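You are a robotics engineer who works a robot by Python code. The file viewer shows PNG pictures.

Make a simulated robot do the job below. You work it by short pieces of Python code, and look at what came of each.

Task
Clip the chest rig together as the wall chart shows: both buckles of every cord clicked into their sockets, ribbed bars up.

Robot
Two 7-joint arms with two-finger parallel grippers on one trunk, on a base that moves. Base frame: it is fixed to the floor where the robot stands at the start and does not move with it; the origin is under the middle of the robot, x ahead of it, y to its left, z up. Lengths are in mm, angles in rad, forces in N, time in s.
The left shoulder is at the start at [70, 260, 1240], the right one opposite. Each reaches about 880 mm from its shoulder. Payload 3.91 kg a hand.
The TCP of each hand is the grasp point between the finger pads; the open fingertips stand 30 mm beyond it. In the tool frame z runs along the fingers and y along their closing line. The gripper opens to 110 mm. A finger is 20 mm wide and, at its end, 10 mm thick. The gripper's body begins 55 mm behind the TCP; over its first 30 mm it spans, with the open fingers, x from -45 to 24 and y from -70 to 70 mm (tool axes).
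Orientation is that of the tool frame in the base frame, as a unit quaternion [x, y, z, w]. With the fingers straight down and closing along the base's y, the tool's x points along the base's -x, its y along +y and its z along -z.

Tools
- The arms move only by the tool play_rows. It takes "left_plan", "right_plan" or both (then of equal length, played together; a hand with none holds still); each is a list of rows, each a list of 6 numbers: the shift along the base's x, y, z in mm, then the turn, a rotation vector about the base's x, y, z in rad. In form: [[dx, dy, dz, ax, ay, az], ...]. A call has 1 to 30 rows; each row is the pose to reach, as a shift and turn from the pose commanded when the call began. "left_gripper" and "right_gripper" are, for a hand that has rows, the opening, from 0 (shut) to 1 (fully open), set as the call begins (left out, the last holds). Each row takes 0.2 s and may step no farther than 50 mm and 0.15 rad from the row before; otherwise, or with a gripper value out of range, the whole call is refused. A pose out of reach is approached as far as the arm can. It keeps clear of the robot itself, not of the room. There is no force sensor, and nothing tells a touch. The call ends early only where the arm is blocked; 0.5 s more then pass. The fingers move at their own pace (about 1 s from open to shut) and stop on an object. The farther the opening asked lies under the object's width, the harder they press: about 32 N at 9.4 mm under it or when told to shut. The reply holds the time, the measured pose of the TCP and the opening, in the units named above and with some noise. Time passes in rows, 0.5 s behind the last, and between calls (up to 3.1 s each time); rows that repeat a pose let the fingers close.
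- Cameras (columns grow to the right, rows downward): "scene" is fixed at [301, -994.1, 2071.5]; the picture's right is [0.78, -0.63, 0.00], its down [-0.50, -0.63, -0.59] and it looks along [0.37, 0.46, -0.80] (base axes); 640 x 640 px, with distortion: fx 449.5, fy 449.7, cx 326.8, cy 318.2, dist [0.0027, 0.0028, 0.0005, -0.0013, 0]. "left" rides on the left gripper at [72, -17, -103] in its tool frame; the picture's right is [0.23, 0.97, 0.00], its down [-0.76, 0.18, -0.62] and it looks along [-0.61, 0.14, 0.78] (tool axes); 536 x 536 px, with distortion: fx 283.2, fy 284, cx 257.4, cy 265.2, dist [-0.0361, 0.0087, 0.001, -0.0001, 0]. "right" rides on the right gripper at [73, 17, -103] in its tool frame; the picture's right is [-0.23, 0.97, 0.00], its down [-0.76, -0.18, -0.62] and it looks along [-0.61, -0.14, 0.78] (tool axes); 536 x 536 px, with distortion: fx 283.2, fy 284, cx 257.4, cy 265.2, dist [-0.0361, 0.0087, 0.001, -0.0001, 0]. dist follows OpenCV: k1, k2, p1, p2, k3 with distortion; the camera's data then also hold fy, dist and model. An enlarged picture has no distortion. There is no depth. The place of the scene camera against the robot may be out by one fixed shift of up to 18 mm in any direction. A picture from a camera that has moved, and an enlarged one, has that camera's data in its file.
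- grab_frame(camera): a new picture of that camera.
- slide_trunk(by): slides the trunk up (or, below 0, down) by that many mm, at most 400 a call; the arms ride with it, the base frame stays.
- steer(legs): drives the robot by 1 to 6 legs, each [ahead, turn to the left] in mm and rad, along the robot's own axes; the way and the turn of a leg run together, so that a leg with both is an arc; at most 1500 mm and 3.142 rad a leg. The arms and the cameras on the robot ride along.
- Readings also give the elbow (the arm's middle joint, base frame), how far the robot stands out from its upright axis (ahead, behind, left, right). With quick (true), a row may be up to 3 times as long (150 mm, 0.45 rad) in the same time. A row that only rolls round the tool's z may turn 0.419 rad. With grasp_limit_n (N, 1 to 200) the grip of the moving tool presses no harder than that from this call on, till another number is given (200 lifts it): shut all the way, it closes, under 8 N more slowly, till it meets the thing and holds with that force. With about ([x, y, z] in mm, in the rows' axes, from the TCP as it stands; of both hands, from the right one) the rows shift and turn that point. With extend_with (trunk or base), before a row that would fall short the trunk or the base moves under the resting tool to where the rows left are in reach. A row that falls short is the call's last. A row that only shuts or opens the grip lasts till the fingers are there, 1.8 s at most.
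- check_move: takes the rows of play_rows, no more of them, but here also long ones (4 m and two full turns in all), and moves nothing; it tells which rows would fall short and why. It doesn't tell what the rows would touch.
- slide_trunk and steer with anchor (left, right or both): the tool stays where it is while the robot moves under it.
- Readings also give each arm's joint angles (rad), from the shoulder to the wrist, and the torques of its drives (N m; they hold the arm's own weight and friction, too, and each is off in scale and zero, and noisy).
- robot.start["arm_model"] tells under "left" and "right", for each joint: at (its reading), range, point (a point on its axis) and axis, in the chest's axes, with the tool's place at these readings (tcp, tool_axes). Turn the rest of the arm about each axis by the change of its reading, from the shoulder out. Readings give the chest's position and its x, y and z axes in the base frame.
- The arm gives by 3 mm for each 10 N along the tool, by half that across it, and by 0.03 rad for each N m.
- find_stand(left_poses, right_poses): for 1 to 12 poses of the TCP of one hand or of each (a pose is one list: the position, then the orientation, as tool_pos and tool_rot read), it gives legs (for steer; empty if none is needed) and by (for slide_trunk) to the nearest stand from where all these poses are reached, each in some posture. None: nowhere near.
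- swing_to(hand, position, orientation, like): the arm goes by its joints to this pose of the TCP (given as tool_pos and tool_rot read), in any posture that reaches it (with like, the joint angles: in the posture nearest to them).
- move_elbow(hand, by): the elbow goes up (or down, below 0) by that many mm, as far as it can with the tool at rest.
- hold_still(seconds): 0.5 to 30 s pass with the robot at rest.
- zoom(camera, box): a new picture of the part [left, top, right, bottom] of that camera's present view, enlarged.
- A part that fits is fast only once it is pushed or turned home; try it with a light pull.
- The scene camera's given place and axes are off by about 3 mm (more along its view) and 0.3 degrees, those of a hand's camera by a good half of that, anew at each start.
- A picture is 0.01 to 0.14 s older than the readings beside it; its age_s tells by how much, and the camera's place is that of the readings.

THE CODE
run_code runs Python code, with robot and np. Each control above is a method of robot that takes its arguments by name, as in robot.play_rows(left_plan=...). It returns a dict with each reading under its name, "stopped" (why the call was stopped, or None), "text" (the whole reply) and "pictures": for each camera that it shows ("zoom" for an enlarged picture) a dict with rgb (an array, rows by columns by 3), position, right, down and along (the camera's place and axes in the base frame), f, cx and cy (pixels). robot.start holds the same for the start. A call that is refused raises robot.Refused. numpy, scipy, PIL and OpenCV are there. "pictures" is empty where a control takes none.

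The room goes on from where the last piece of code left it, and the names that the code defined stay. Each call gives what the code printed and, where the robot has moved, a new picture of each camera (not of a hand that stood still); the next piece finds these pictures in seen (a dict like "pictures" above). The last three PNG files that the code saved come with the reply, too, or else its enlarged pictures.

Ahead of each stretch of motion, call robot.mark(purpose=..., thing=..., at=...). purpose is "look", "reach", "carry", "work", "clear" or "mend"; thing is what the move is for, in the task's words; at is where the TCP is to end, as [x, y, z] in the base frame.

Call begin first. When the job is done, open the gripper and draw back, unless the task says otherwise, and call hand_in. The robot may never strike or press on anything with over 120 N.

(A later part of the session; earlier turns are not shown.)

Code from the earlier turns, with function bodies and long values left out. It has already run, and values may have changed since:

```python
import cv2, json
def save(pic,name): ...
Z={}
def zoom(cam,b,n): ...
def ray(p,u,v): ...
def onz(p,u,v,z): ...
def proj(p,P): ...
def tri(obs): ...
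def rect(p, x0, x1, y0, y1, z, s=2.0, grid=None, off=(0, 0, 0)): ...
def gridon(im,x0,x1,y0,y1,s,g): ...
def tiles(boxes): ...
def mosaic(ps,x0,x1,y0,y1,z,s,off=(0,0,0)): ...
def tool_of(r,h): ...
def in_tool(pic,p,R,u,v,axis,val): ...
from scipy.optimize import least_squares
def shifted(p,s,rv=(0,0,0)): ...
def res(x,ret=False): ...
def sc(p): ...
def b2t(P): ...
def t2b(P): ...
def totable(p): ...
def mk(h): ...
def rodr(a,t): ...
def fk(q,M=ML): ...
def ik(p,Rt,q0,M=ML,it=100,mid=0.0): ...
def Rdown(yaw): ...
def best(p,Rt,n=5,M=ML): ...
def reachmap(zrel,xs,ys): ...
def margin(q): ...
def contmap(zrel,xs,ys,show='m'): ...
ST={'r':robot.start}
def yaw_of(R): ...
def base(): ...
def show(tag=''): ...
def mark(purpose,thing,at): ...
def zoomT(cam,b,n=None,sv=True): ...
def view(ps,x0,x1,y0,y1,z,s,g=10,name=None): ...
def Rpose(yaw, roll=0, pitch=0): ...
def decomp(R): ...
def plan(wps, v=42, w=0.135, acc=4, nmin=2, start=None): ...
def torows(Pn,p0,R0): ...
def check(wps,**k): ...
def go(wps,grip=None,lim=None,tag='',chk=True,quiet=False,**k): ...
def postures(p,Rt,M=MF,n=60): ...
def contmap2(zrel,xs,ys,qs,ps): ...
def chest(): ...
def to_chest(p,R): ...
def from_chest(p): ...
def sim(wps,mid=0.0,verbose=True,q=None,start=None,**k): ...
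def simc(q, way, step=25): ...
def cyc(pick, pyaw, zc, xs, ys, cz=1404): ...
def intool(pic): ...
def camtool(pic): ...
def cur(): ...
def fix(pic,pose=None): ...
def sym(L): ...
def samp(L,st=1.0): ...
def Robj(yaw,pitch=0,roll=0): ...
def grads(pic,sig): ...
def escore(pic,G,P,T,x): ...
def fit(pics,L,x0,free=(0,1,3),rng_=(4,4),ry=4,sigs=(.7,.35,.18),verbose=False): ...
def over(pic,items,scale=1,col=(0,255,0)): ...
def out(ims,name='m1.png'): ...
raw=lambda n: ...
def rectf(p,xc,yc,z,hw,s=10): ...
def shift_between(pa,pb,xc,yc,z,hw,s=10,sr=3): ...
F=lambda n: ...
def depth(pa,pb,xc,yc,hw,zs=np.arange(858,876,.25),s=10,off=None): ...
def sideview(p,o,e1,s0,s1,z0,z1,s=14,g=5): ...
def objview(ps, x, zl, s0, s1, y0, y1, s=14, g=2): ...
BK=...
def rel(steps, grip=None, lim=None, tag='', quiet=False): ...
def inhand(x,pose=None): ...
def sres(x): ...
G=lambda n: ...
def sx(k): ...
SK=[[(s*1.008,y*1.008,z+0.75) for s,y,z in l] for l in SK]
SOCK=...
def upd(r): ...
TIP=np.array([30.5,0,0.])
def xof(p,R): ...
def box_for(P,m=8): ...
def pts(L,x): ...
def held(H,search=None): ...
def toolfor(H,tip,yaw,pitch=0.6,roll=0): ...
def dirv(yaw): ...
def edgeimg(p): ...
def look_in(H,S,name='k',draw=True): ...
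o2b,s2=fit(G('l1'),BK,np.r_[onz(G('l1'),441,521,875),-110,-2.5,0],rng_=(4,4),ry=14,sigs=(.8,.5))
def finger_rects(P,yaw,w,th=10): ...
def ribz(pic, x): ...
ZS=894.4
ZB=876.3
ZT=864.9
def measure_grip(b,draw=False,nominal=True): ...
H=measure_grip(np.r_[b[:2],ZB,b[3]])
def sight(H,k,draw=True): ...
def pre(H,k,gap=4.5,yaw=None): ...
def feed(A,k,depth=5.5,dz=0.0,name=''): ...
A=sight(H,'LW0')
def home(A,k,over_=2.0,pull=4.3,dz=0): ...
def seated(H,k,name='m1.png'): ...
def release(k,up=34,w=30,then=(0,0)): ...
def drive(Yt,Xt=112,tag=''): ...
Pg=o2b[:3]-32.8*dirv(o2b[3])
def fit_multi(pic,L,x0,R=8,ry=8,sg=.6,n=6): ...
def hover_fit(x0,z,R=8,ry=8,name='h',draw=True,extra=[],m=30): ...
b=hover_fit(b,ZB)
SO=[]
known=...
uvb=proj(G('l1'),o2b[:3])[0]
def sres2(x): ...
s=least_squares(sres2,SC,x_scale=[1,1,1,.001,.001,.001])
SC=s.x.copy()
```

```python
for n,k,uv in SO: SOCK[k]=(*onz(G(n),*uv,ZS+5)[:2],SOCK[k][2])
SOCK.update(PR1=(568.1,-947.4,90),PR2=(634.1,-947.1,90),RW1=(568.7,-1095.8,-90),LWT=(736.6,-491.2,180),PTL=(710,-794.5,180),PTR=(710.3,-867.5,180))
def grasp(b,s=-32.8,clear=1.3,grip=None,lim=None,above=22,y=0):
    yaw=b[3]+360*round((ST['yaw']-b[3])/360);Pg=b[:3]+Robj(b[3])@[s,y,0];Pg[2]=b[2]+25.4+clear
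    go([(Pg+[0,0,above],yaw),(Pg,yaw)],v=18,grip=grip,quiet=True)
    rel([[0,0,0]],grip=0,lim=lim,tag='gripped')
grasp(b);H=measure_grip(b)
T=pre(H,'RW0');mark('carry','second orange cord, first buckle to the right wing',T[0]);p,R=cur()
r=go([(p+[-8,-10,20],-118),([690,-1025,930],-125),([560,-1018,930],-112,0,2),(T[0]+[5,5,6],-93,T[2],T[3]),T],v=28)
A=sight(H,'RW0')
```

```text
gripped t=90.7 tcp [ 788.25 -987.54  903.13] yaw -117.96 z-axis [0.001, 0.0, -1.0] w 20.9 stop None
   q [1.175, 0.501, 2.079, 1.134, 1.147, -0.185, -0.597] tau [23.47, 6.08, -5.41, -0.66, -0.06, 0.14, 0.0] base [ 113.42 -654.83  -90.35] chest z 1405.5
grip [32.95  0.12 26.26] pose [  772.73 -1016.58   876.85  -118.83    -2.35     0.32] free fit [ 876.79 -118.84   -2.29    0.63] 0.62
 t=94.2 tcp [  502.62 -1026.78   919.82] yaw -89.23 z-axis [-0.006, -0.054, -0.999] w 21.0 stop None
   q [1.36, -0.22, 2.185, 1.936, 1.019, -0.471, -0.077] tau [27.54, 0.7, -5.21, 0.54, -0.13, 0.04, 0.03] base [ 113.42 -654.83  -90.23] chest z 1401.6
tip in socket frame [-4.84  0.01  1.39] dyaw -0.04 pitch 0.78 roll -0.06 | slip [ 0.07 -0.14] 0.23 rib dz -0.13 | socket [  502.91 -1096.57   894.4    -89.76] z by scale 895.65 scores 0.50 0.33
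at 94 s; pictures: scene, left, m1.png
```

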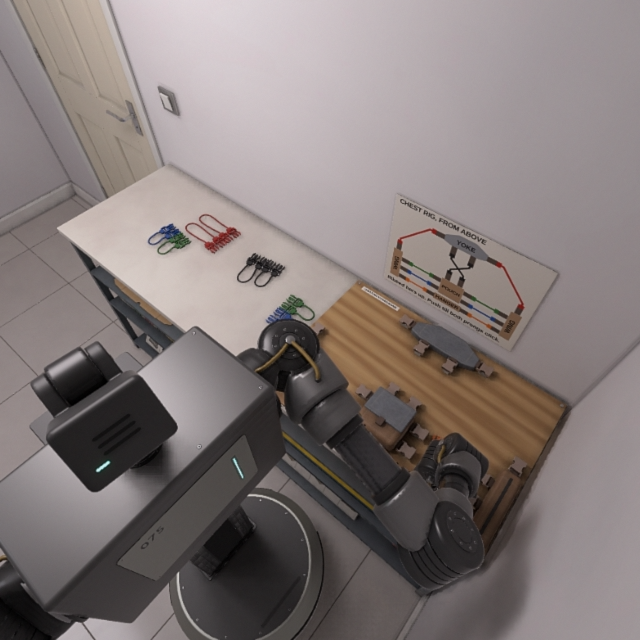

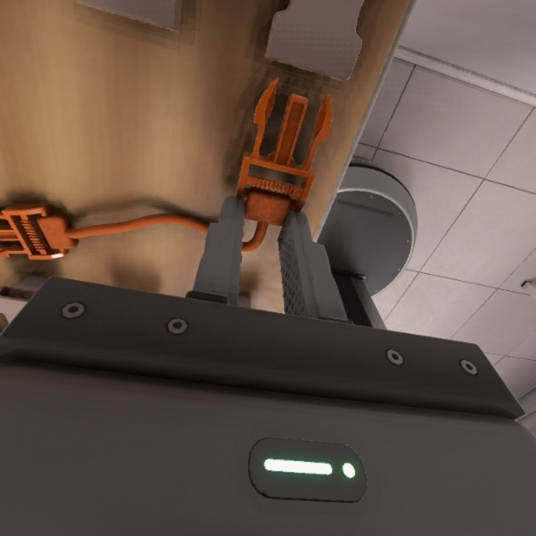

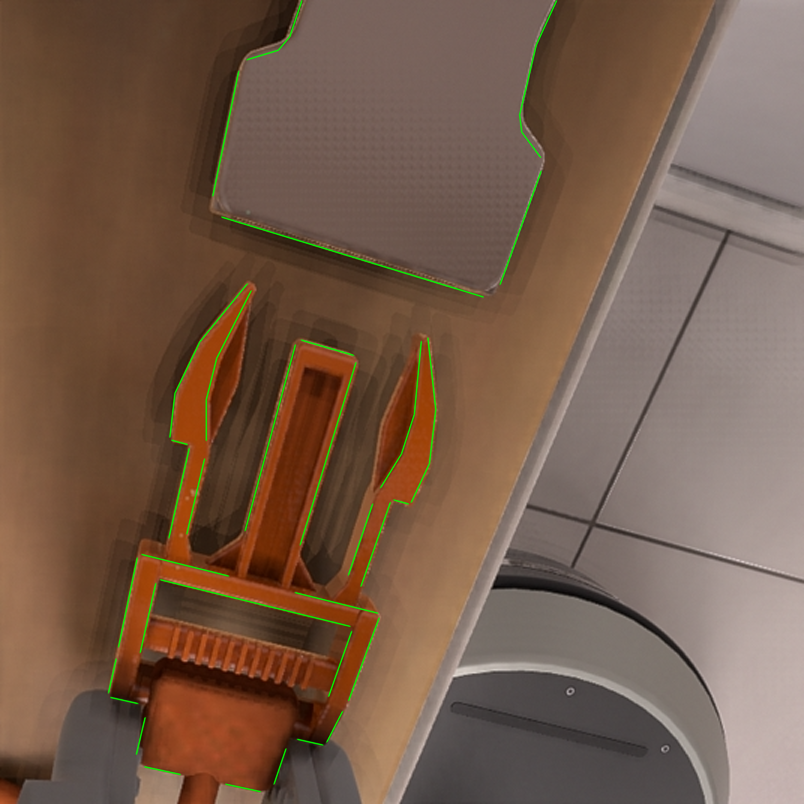

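```python
def insert(H,k,A,dz=0.2,what='buckle'):
    S=sx(k);mark('work',what+' into its socket',cur()[0]+dirv(S[3])*(30.4-A['d'][0]))
    feed(A,k,dz=dz);B=sight(H,k,draw=False)
    if B['d'][0]>3.3 and abs(B['d'][1])<1.2 and abs(B['dyaw'])<2 and np.linalg.norm(B['x'][:2]-(cur()[0]+cur()[1]@H[0])[:2])<1.5:
        home(B,k,dz=float(np.clip(-B['d'][2]*.4,-.4,.4)));seated(H,k);return True
    out([over(F('s'),[(SK,B['xs']),(BK,B['x'])],1.5)]);print('NOT ENTERED');return B
res_=insert(H,'RW0',A,dz=.35,what='orange buckle');print(ST['r']['stands out'],b2t(ST['r']['left_elbow']))
```

```text
t=95.1 tcp [  501.22 -1036.06   918.58] yaw -89.15 z-axis [-0.005, -0.053, -0.999] w 21.0 stop None
   q [1.372, -0.222, 2.197, 1.909, 0.993, -0.449, -0.045] tau [28.72, 0.06, -5.24, 0.15, 0.07, -0.01, 0.02] base [ 113.42 -654.83  -90.23] chest z 1403.1
tip in socket frame [ 3.9  -1.22  0.08] dyaw 0.01 pitch 0.72 roll -0.03 | slip [ 0.15 -0.08] 0.20 rib dz -0.10 | socket [  502.91 -1097.02   894.4    -89.7 ] z by scale 894.92 scores 0.48 0.48
NOT ENTERED
[506.0, 284.0, 447.0, 494.0] [  313.79 -1086.86  1313.  ]
at 95 s; pictures: scene, left, m1.png
```

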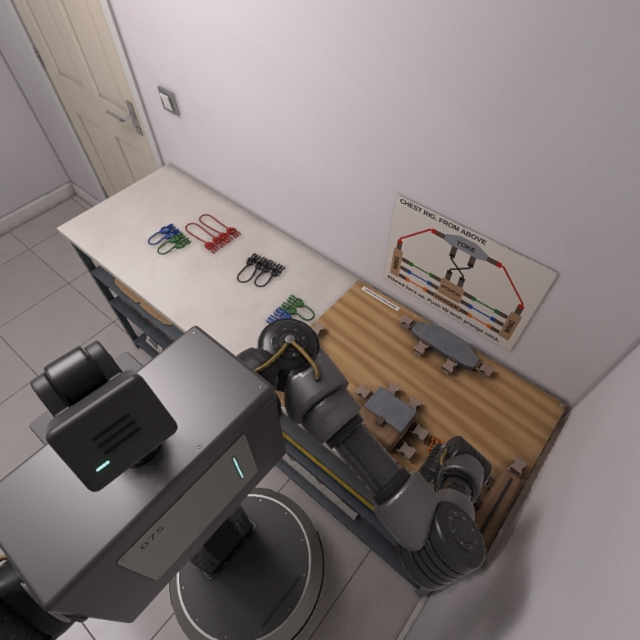

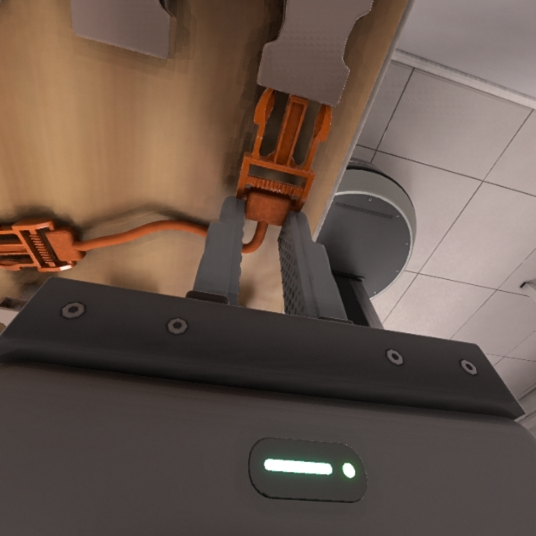

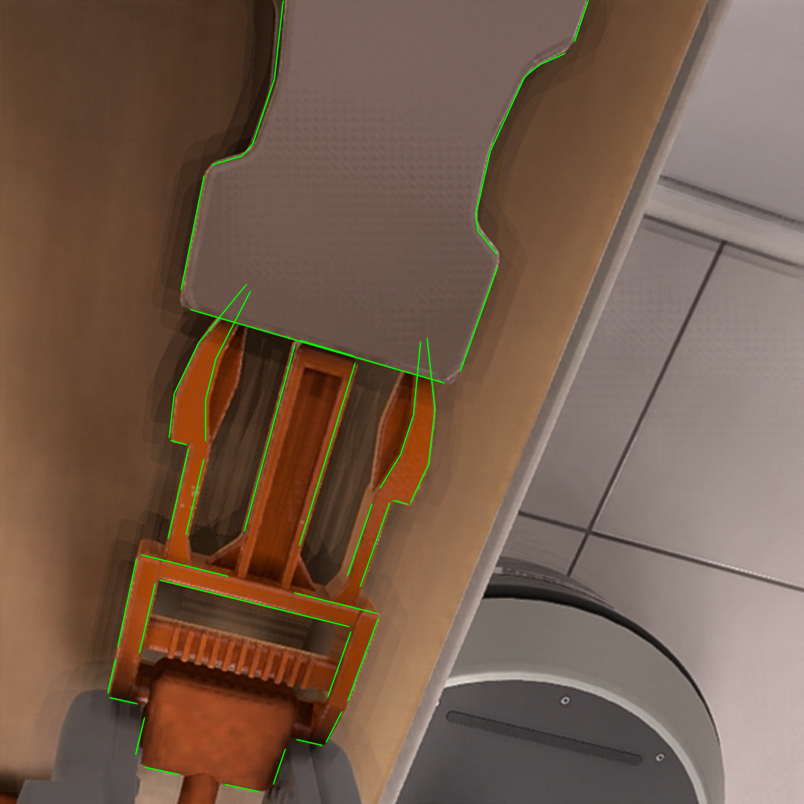

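```python
def home(A,k,over_=2.0,pull=4.3,dz=0):
    Rs=Robj(sx(k)[3]);f=Rs@[1,0,0];D=30.4-A['d'][0]+over_;z=np.array([0,0,dz])+Rs@[0,-A['d'][1]*.9,0]
    return rel([f*D*t+z for t in(.05,.22,.5,.76,.93,1,1)]+[f*(D-pull*.6)+z,f*(D-pull)+z])
home(res_,'RW0');seated(H,'RW0')
fr=fix(robot.grab_frame(camera='left')['pictures']['left'],cur())
im=gridon(mosaic([fr],470,720,-1110,-930,880,3),470,720,-1110,-930,3,20);out([im],'m2.png')
```

```text
t=97.4 tcp [  503.09 -1062.98   918.1 ] yaw -89.21 z-axis [-0.004, -0.055, -0.998] w 20.9 stop None
   q [1.382, -0.229, 2.182, 1.827, 0.976, -0.389, 0.033] tau [28.72, 0.4, -4.66, 0.35, 0.54, 0.06, -0.14] base [ 113.5  -654.95  -90.35] chest z 1403.1
seated: tip in socket frame [30.45 -0.06 -0.26] slip [ 0.11 -0.03] socket [  503.44 -1097.39   894.4    -89.81] z by scale 894.62
at 97 s; pictures: scene, left, m1.png, m2.png
```

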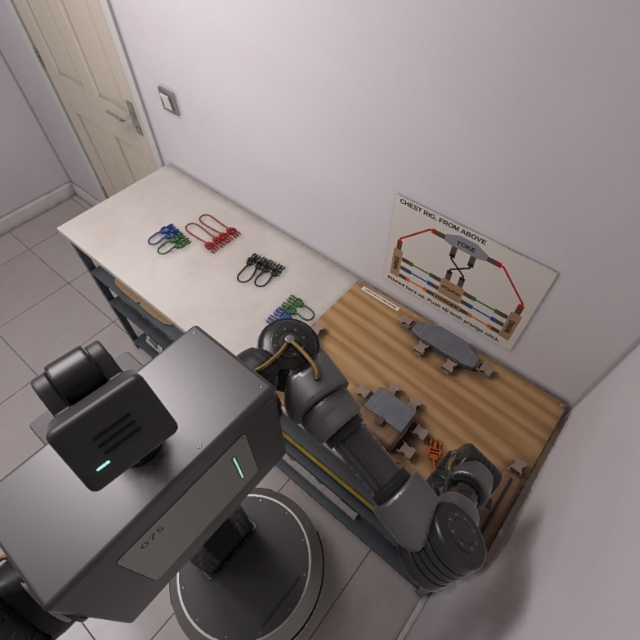

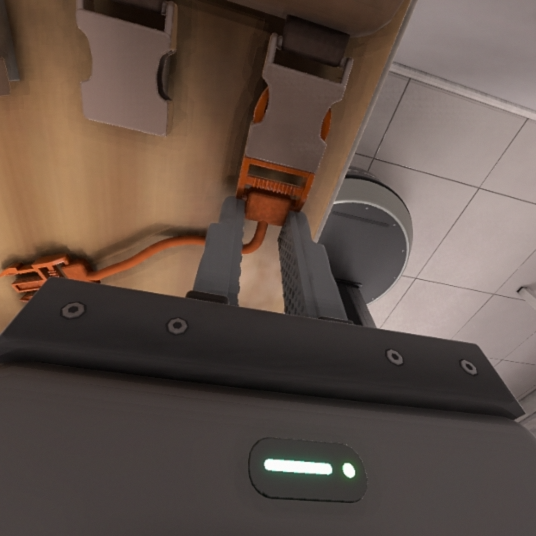

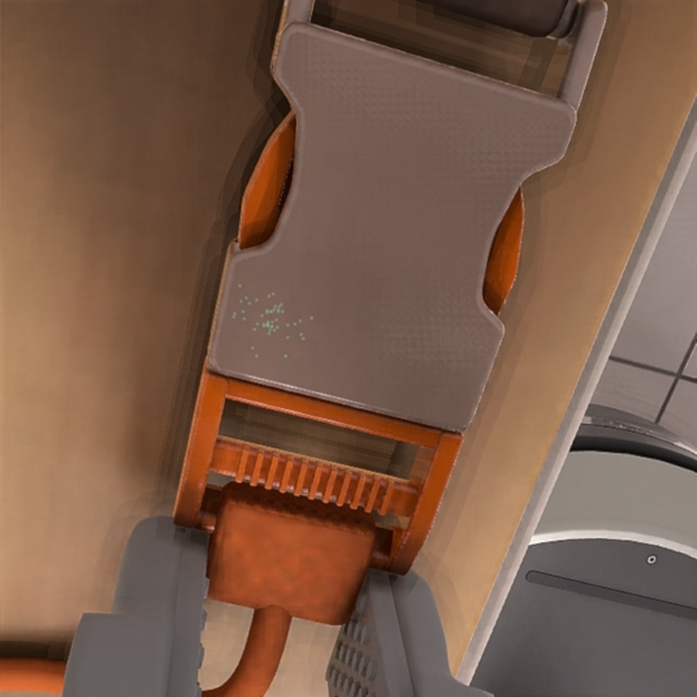

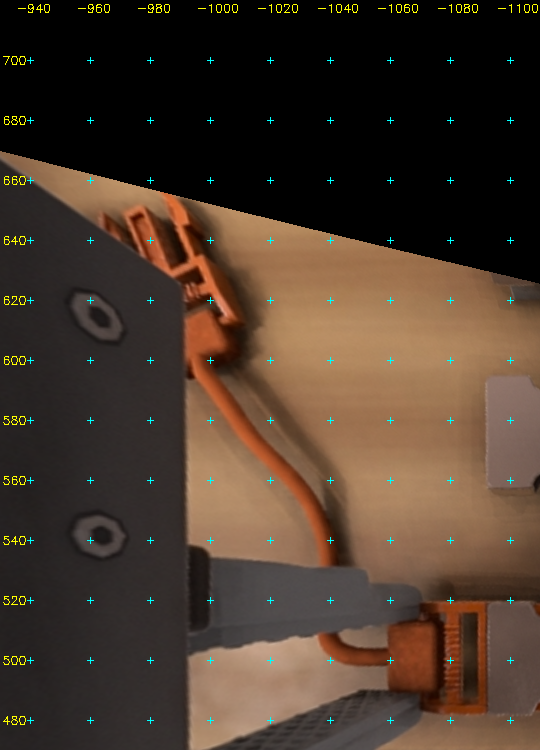

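```python
release('RW0',up=30,then=(4,2))
b0=np.array([627,-984,ZB,22,-2.5,0]);Pg=b0[:3]-32.8*dirv(22);mark('reach','second orange cord, second buckle',[Pg[0],Pg[1],903])
r=go([([Pg[0],Pg[1],945],22)],v=30)
b=hover_fit(b0,ZB)
print(check([(pre(H,'PR0')[0]+[30,0,10],60),pre(H,'PR0'),pre(H,'PR0',gap=-32)]))
```

```text
t=102.7 tcp [ 598.17 -995.53  945.5 ] yaw 22.03 z-axis [0.003, -0.003, -1.0] w 29.8 stop None
   q [1.468, 0.096, 2.253, 1.904, 0.953, -0.307, 1.59] tau [26.4, 1.36, -5.26, -0.22, -0.23, 0.25, 0.05] base [ 113.42 -654.83  -90.23] chest z 1404.8
buckle [ 628.76 -983.24  876.3    24.77   -2.5     0.  ] 0.72 | free [ 628.88 -983.08  877.06   24.71   -2.98    0.45] 0.70 rib dz 0.74
(14, 'every row is in reach')
at 103 s; pictures: scene, left, m1.png
```

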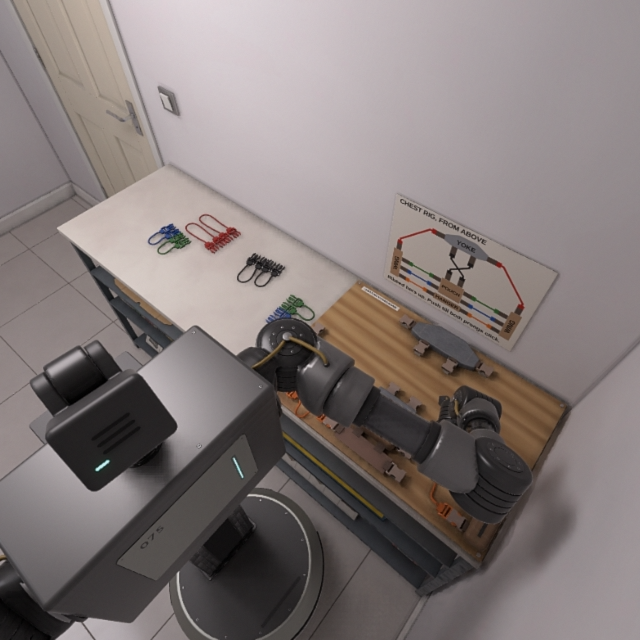

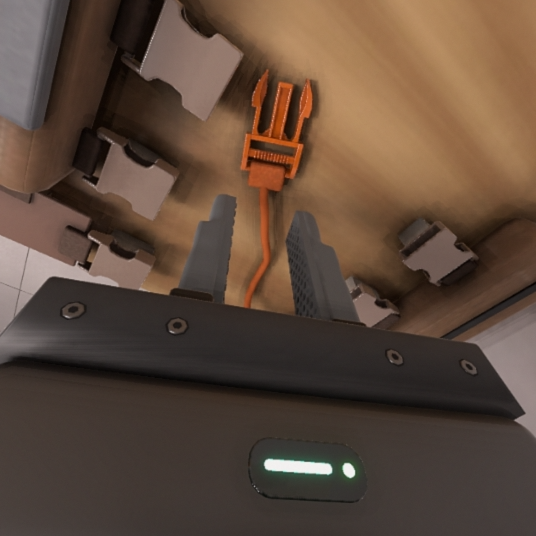

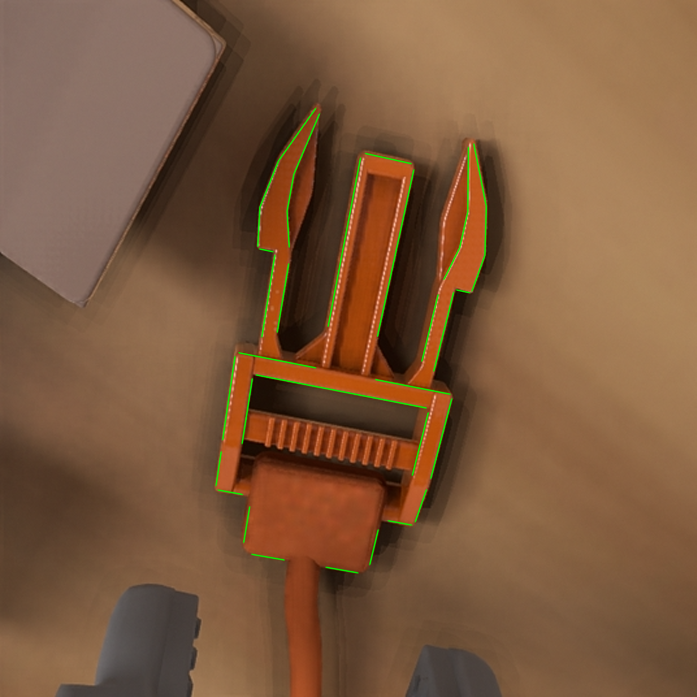

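```python
ZB=876.7
grasp(b,clear=1.6);H=measure_grip(b)
T=pre(H,'PR0');mark('carry','second orange cord, second buckle to the hanger',T[0]);p,R=cur()
r=go([(p+[-6,-5,16],27),([550,-1022,926],58,0,2),(T[0]+[6,-4,4],86,T[2],T[3]),T],v=25)
A=sight(H,'PR0')
```

```text
gripped t=104.8 tcp [ 599.61 -995.51  902.8 ] yaw 24.79 z-axis [-0.001, 0.003, -1.0] w 21.3 stop None
   q [1.337, 0.07, 2.232, 1.778, 0.977, -0.351, 1.758] tau [27.31, 1.73, -5.64, 0.19, -0.15, 0.17, -0.01] base [ 113.42 -654.83  -90.23] chest z 1404.6
grip [32.59 -0.39 26.63] pose [ 629.01 -981.4   876.21   25.19   -2.54    0.55] free fit [875.94  25.25  -2.69   1.09] 0.71
 t=107.9 tcp [  500.38 -1030.93   919.15] yaw 89.83 z-axis [0.006, 0.056, -0.998] w 21.2 stop None
   q [1.56, -0.054, 2.536, 1.897, 0.62, -0.222, 3.007] tau [29.42, 0.15, -3.6, -0.45, -0.02, 0.36, 0.02] base [ 113.42 -654.83  -90.23] chest z 1401.1
tip in socket frame [-5.11  0.78  0.28] dyaw -0.39 pitch 0.59 roll 0.01 | slip [0.4  0.11] -0.45 rib dz 0.27 | socket [ 501.55 -961.19  894.4    90.59] z by scale 894.69 scores 0.56 0.38
at 108 s; pictures: scene, left, m1.png
```

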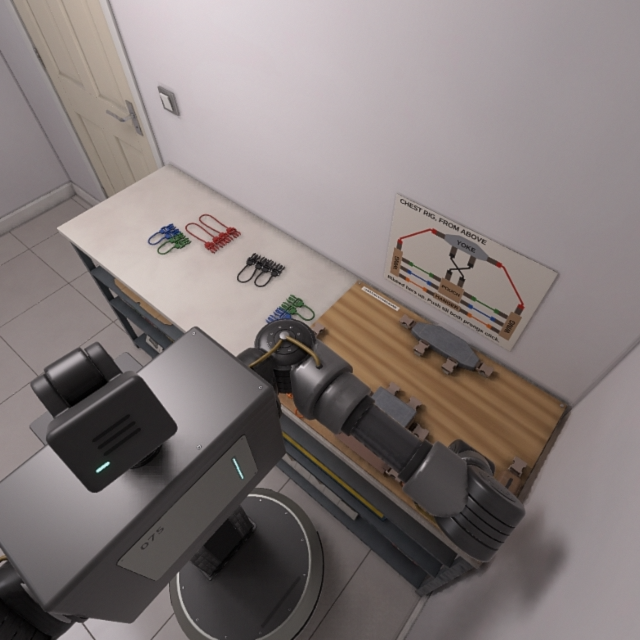

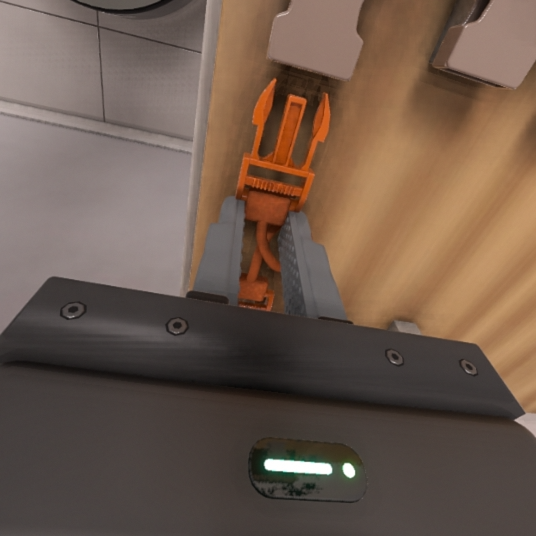

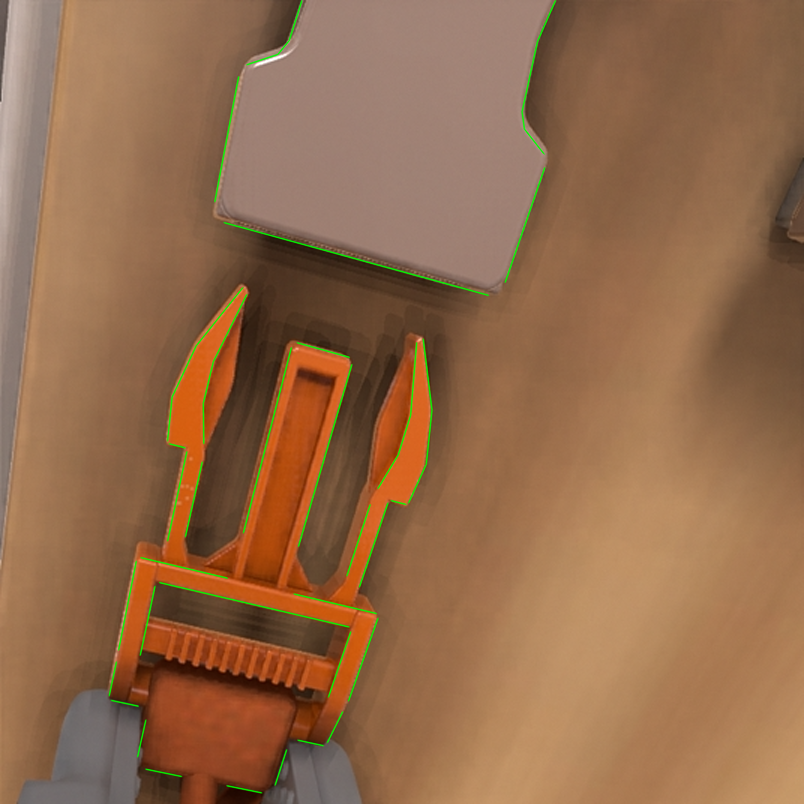

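```python
def insert(H,k,A,dz=0.1,what='buckle',depth=6.5):
    S=sx(k);mark('work',what+' into its socket',cur()[0]+dirv(S[3])*(30.4-A['d'][0]))
    feed(A,k,dz=dz,depth=depth);B=sight(H,k,draw=False)
    if B['d'][0]>4.3 and abs(B['d'][1])<1.6 and abs(B['dyaw'])<2 and np.linalg.norm(B['x'][:2]-(cur()[0]+cur()[1]@H[0])[:2])<1.5:
        home(B,k,dz=float(np.clip(-B['d'][2]*.4,-.4,.4)));seated(H,k);return True
    out([over(F('s'),[(SK,B['xs']),(BK,B['x'])],1.5)]);print('NOT SURE');return B
res_=insert(H,'PR0',A,dz=0,what='orange buckle')
```

```text
t=108.9 tcp [  503.16 -1018.97   918.94] yaw 90.30 z-axis [0.007, 0.056, -0.998] w 21.2 stop None
   q [1.541, -0.065, 2.506, 1.927, 0.66, -0.26, 3.0] tau [27.58, 1.33, -4.16, 0.13, -0.33, 0.58, -0.05] base [ 113.42 -654.83  -90.35] chest z 1400.1
tip in socket frame [ 6.06 -0.46  0.09] dyaw 0.08 pitch 0.61 roll -0.07 | slip [0.39 0.09] -0.45 rib dz 0.23 | socket [ 502.59 -960.43  894.4    90.21] z by scale 894.83 scores 0.47 0.54
 t=110.8 tcp [ 502.91 -994.14  918.98] yaw 90.42 z-axis [0.005, 0.056, -0.998] w 21.2 stop None
   q [1.452, -0.134, 2.382, 1.976, 0.806, -0.354, 2.995] tau [27.21, 1.27, -4.17, 1.08, -0.3, 0.61, 0.04] base [ 113.42 -654.83  -90.23] chest z 1404.1
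seated: tip in socket frame [30.52  0.48  0.13] slip [ 0.12 -0.05] socket [ 502.6  -960.2   894.4    90.28] z by scale 894.76
at 111 s; pictures: scene, left, m1.png
```

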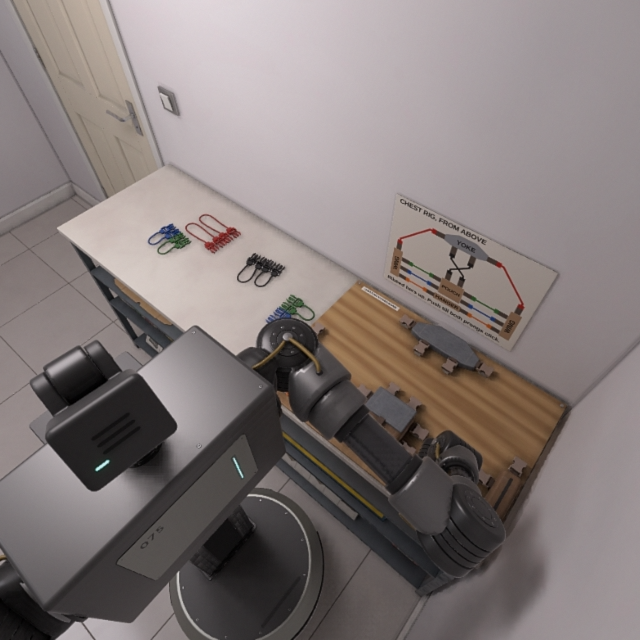

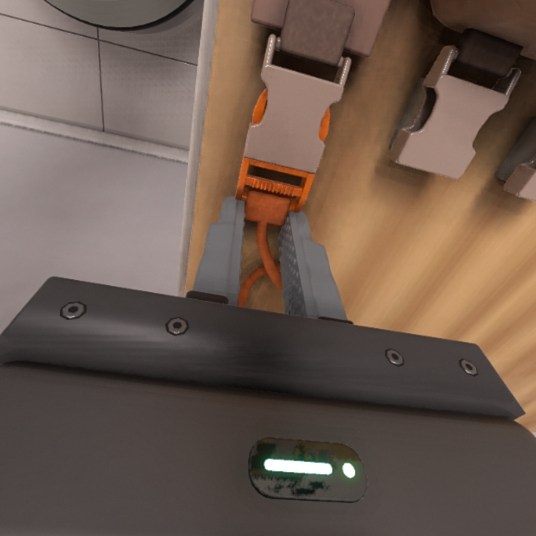

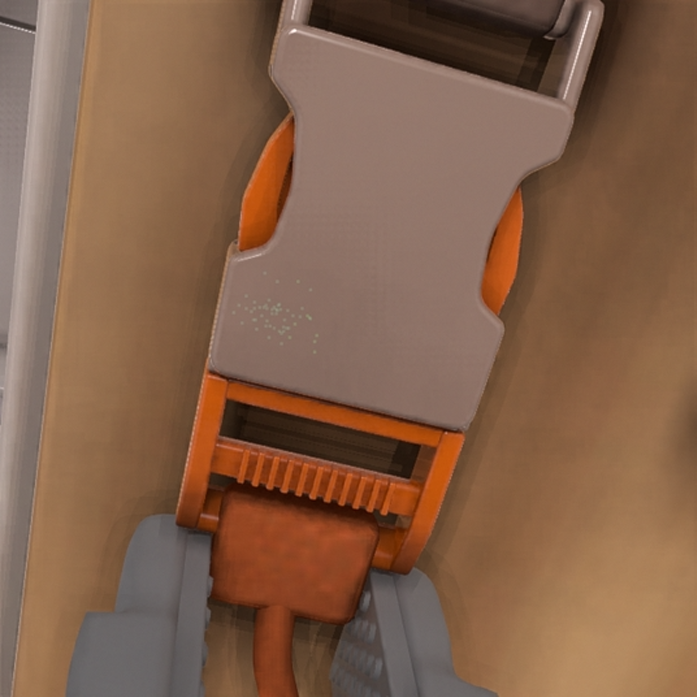

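```python
release('PR0',up=45,then=(5,0))
b0=np.array([663.6,-348.4,ZT,93.6,-2.5,0]);Pg=b0[:3]-32.8*dirv(93.6);mark('reach','blue cord, first buckle',[Pg[0],Pg[1],891.5])
go([([570,-940,1000],88),([665,-790,1000],92)],v=42,quiet=True,grip=29)
drive(-250)
r=go([([Pg[0],Pg[1],935],93.6)],v=30)
b=hover_fit(b0,ZT)
zoomT('scene',[265,335,515,545],'n1')
```

```text
[[-404.82863530115105, 0.006051946916636727]]
 t=117.7 tcp [ 665.71 -383.76  998.39] yaw 92.44 z-axis [0.0, 0.0, -1.0] w 29.9 stop None
   q [1.494, 0.682, 2.178, 2.203, 1.136, -0.368, 1.923] tau [14.41, 1.97, -4.97, 0.59, -0.06, 0.15, 0.01] base [ 108.4  -255.64  -89.37] chest z 1401.7
 t=119.0 tcp [ 666.35 -379.65  934.21] yaw 93.75 z-axis [-0.004, -0.001, -1.0] w 29.9 stop None
   q [1.321, 0.682, 2.382, 2.04, 1.056, -0.454, 2.087] tau [14.74, 4.2, -5.37, 1.07, -0.2, 0.1, 0.02] base [ 108.38 -255.74  -89.37] chest z 1401.7
buckle [ 664.24 -347.1   864.9    93.28   -2.5     0.  ] 0.60 | free [ 664.34 -347.31  864.01   93.16   -3.03    0.55] 0.58 rib dz -0.31
at 119 s; pictures: scene, right, left, m1.png, n1.png
```

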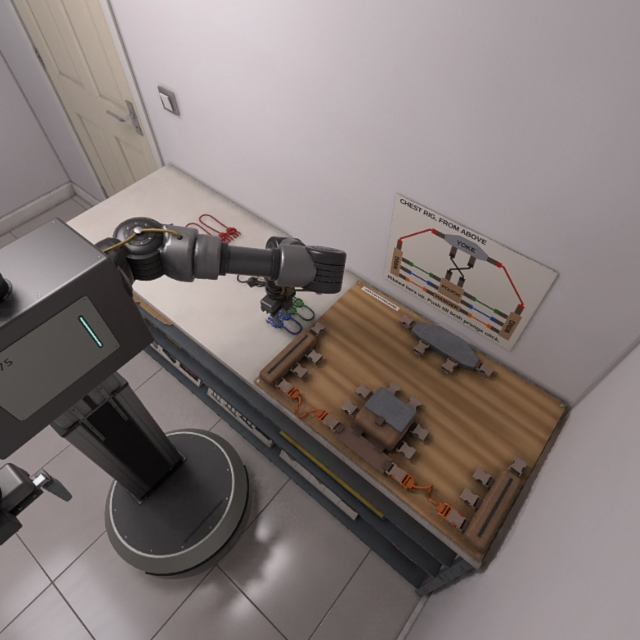

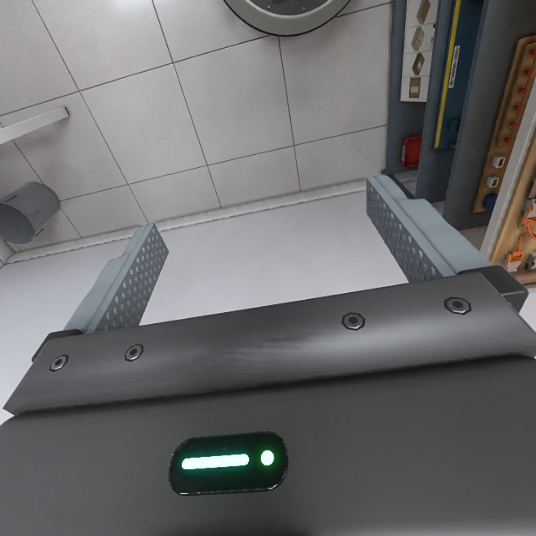

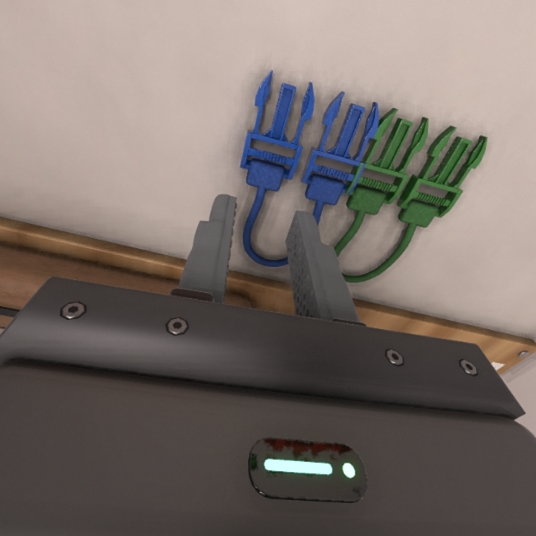

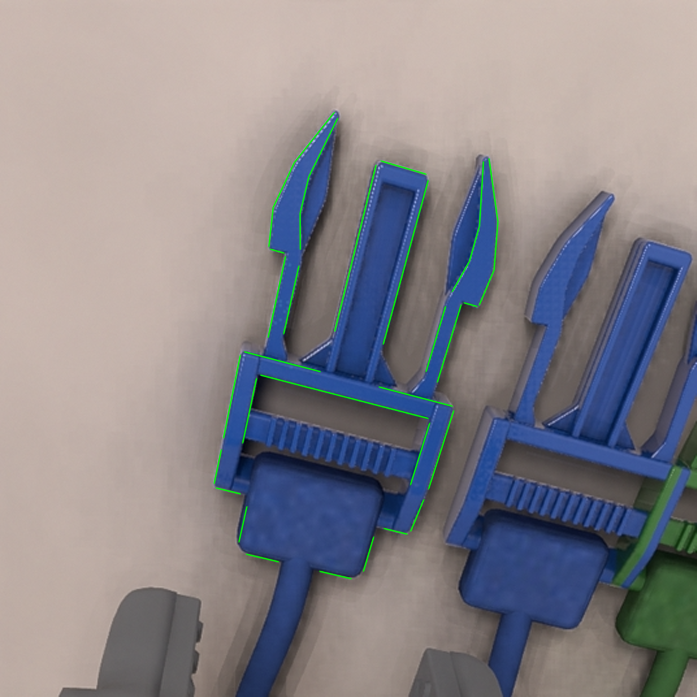

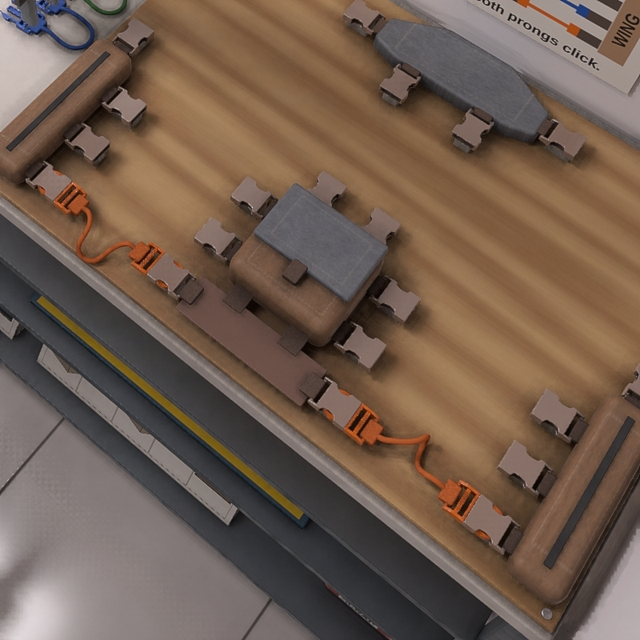

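```python
grasp(b,clear=1.2);H=measure_grip(b);p,R=cur()
mark('carry','blue cord, first buckle to the right wing',pre(H,'RW1')[0])
W=[(p+[1,0,40],90),([700,-378,1040],30),([755,-378,1170],-50),([785,-400,1310],-125)]
r=go(W,v=32)
zoomT('scene',[240,210,380,350],'n2')
```

```text
gripped t=121.4 tcp [ 664.68 -380.91  893.12] yaw 93.30 z-axis [0.003, 0.005, -1.0] w 20.9 stop None
   q [1.148, 0.571, 2.41, 1.922, 1.107, -0.532, 2.244] tau [15.19, 5.57, -5.12, 0.9, -0.16, 0.16, -0.02] base [ 108.38 -255.74  -89.37] chest z 1400.0
grip [34.32  0.51 27.79] pose [ 663.31 -346.48  865.5    92.01   -2.49    0.3 ] free fit [864.9   91.96  -2.58   0.6 ] 0.62
 t=129.9 tcp [ 785.59 -399.77 1309.23] yaw -125.12 z-axis [0.006, 0.002, -1.0] w 20.9 stop None
   q [2.314, 0.522, 1.267, 1.937, 1.204, 0.534, -1.714] tau [13.73, -8.17, -6.13, -4.13, -0.09, 0.09, 0.07] base [ 108.38 -255.74  -89.37] chest z 1403.4
at 131 s; pictures: scene, left, n2.png
```

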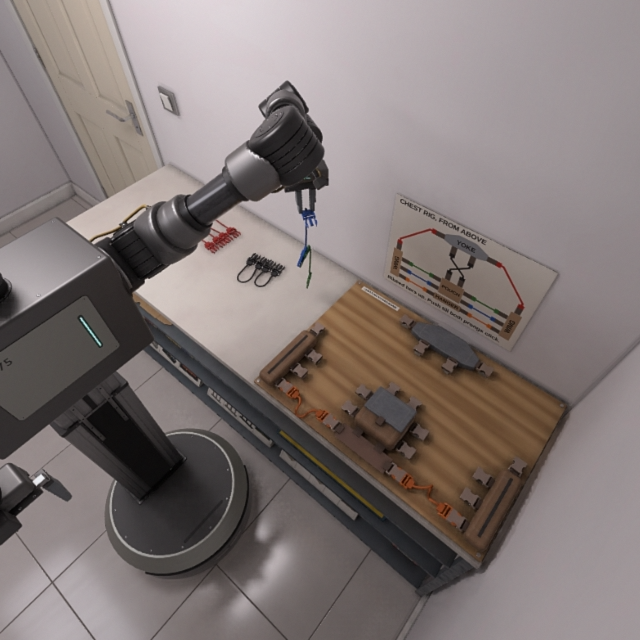

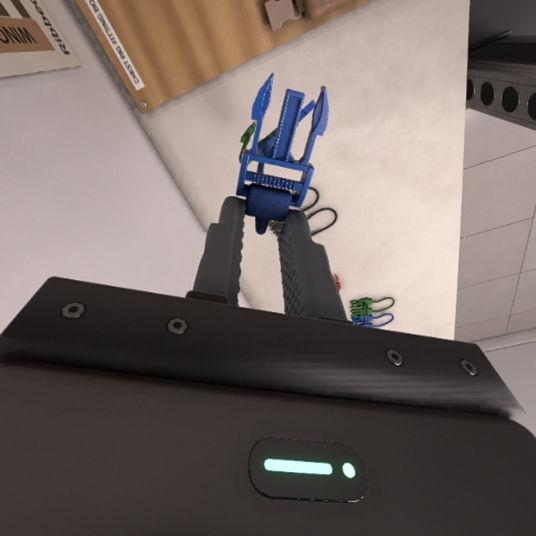

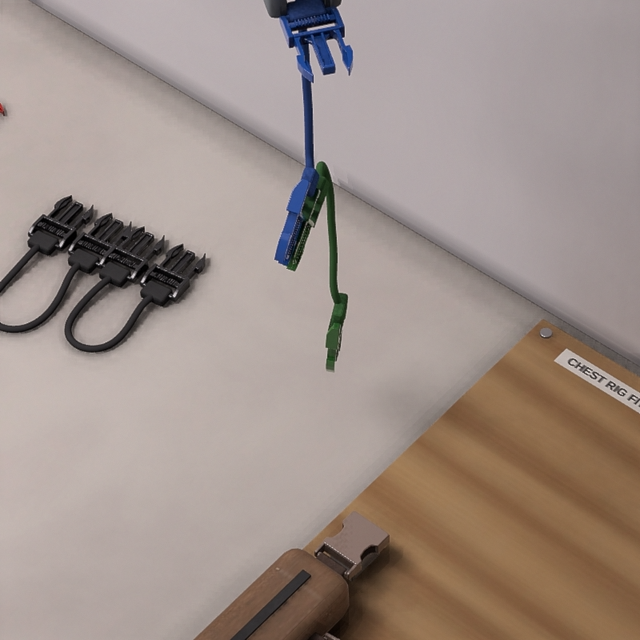

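```python
def ray_near(pic,uv,xy):
    o,d=ray(pic,*uv);t=(np.array(xy)-o[:2])@d[:2]/(d[:2]@d[:2]);return o+t*d
tipz=ray_near(G('n2'),(331,370),(797,-383));print(tipz)
assert tipz[2]>885
drive(-655)
r=go([([815,-930,1312],-160),([850,-1030,1305],-180)],v=25)
zoomT('scene',[440,270,600,430],'n3');zoomT('left',[195,50,385,250],'n4')
```

```text
[ 806.22 -393.04  925.18]
[[399.26499957769727, -0.010948053083363312]]
 t=138.4 tcp [ 786.   -802.45 1309.14] yaw -125.66 z-axis [0.005, 0.002, -1.0] w 20.9 stop None
   q [2.314, 0.522, 1.267, 1.937, 1.204, 0.534, -1.712] tau [12.72, -8.92, -5.98, -4.69, -0.25, 0.22, 0.05] base [ 107.16 -651.44  -90.06] chest z 1402.7
 t=143.0 tcp [  849.52 -1027.69  1306.18] yaw -179.77 z-axis [-0.004, -0.002, -1.0] w 20.9 stop None
   q [2.29, 0.579, 1.812, 1.18, 1.168, 0.791, -1.845] tau [21.66, -9.91, -4.08, -5.55, -0.04, 0.01, -0.03] base [ 107.18 -651.34  -89.95] chest z 1401.0
at 146 s; pictures: scene, right, left, n3.png, n4.png
```

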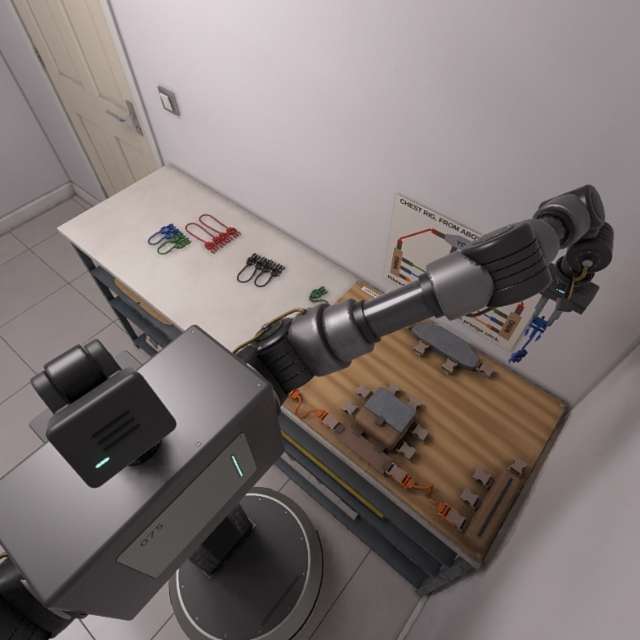

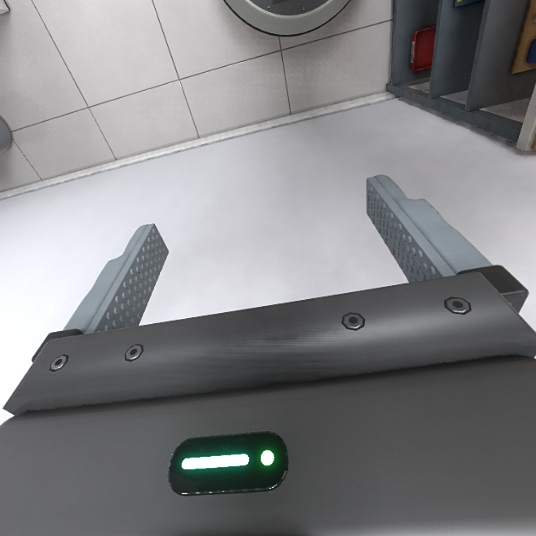

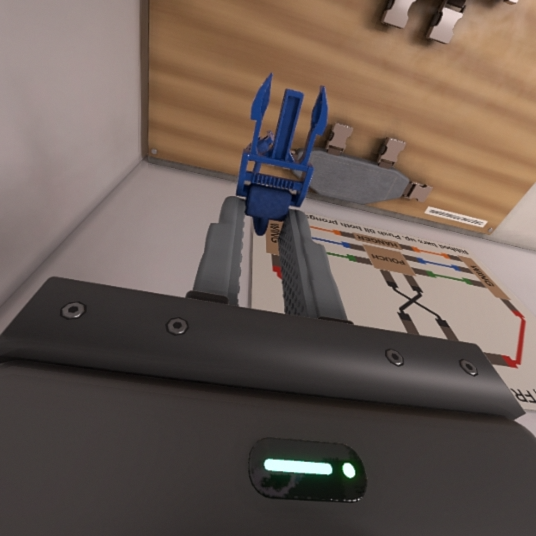

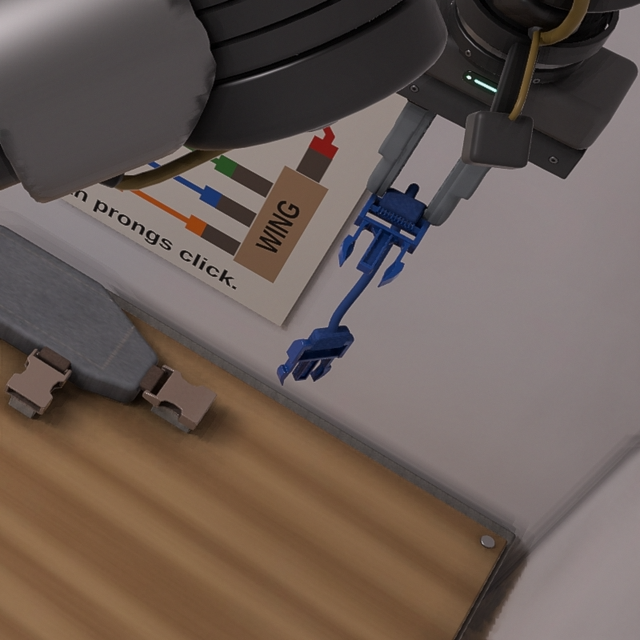

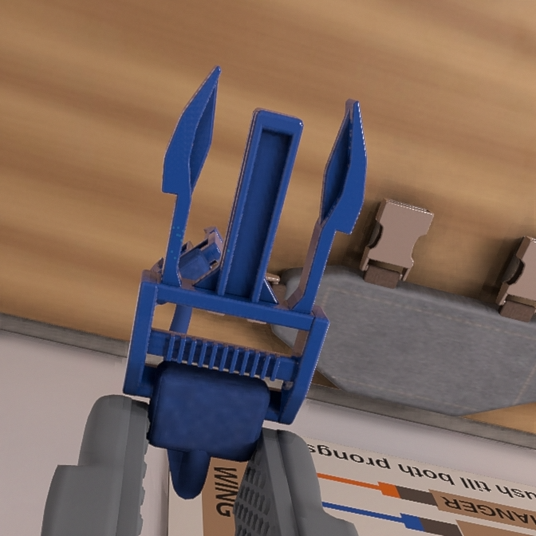

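```python
zoomT('scene',[285,260,355,330],'n5');zoomT('scene',[490,320,560,390],'n6')
im=Z['n2']['rgb'][140:390,240:390];out([cv2.resize(im,None,fx=3.5,fy=3.5,interpolation=cv2.INTER_CUBIC)])
```

```text
at 148 s; pictures: n5.png, n6.png, m1.png
```

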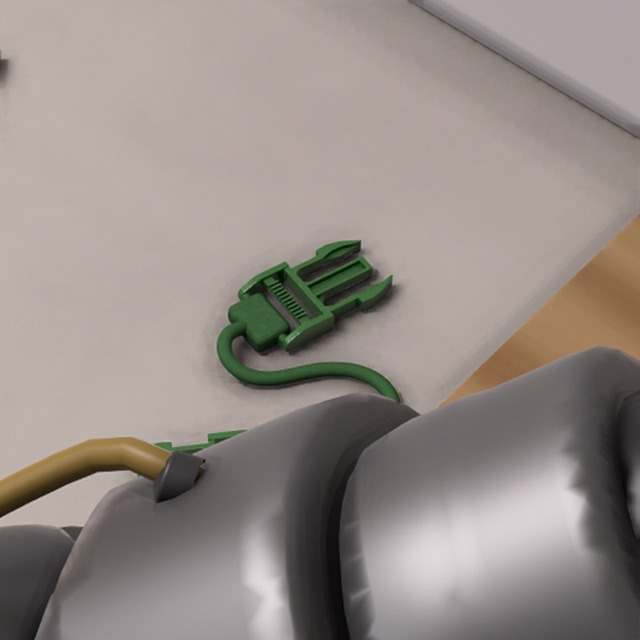

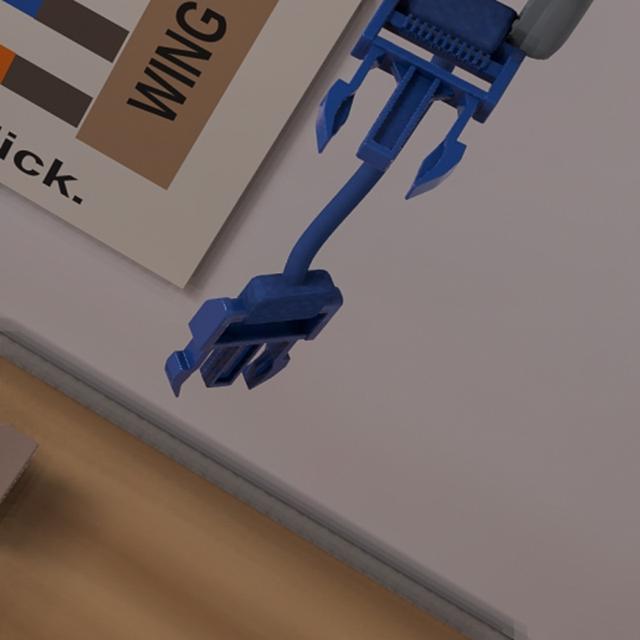

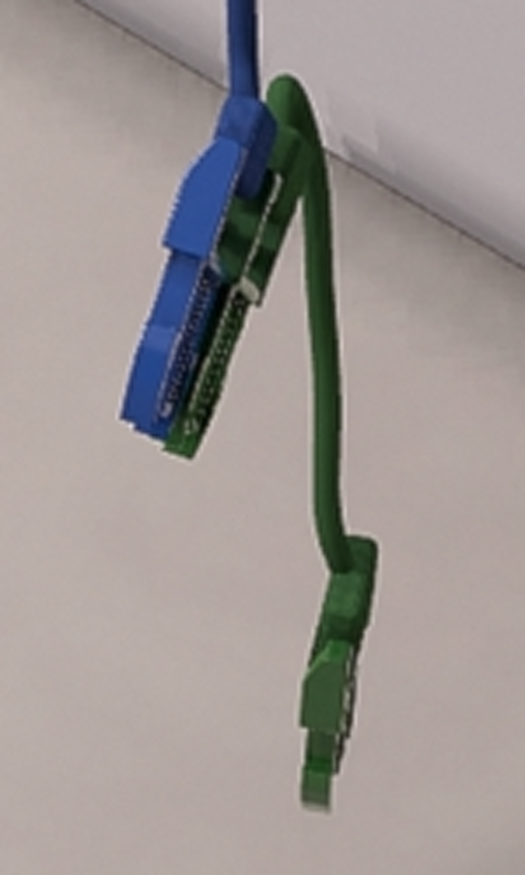

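```python
T=pre(H,'RW1');T=(T[0],T[1],T[2],T[3]);print(T)
W=[([775,-1026,1130],-180),([745,-1025,1080],-180),([655,-1025,985],-172),([590,-1022,940],-130,0,1.5),(T[0]+[5,4,6],-95,T[2],T[3]),T]
r=go(W,v=27)
A=sight(H,'RW1')
```

```text
(array([  568.5 , -1024.82,   919.57]), np.float64(-88.54527441687159), np.float64(-0.5862805483409849), np.float64(3.5695169575238377))
 t=154.1 tcp [  568.77 -1026.2    919.58] yaw -88.70 z-axis [-0.009, -0.059, -0.998] w 20.8 stop None
   q [1.391, -0.014, 2.229, 1.824, 0.988, -0.384, -0.18] tau [28.61, 1.08, -5.44, 0.09, -0.13, -0.05, 0.0] base [ 107.18 -651.34  -89.95] chest z 1403.2
tip in socket frame [-4.19  1.39 -0.2 ] dyaw 1.50 pitch 0.62 roll -0.02 | slip [ 0.84 -0.  ] 1.66 rib dz -0.61 | socket [  569.11 -1096.78   894.4    -89.73] z by scale 896.00 scores 0.62 0.31
at 154 s; pictures: scene, left, m1.png
```

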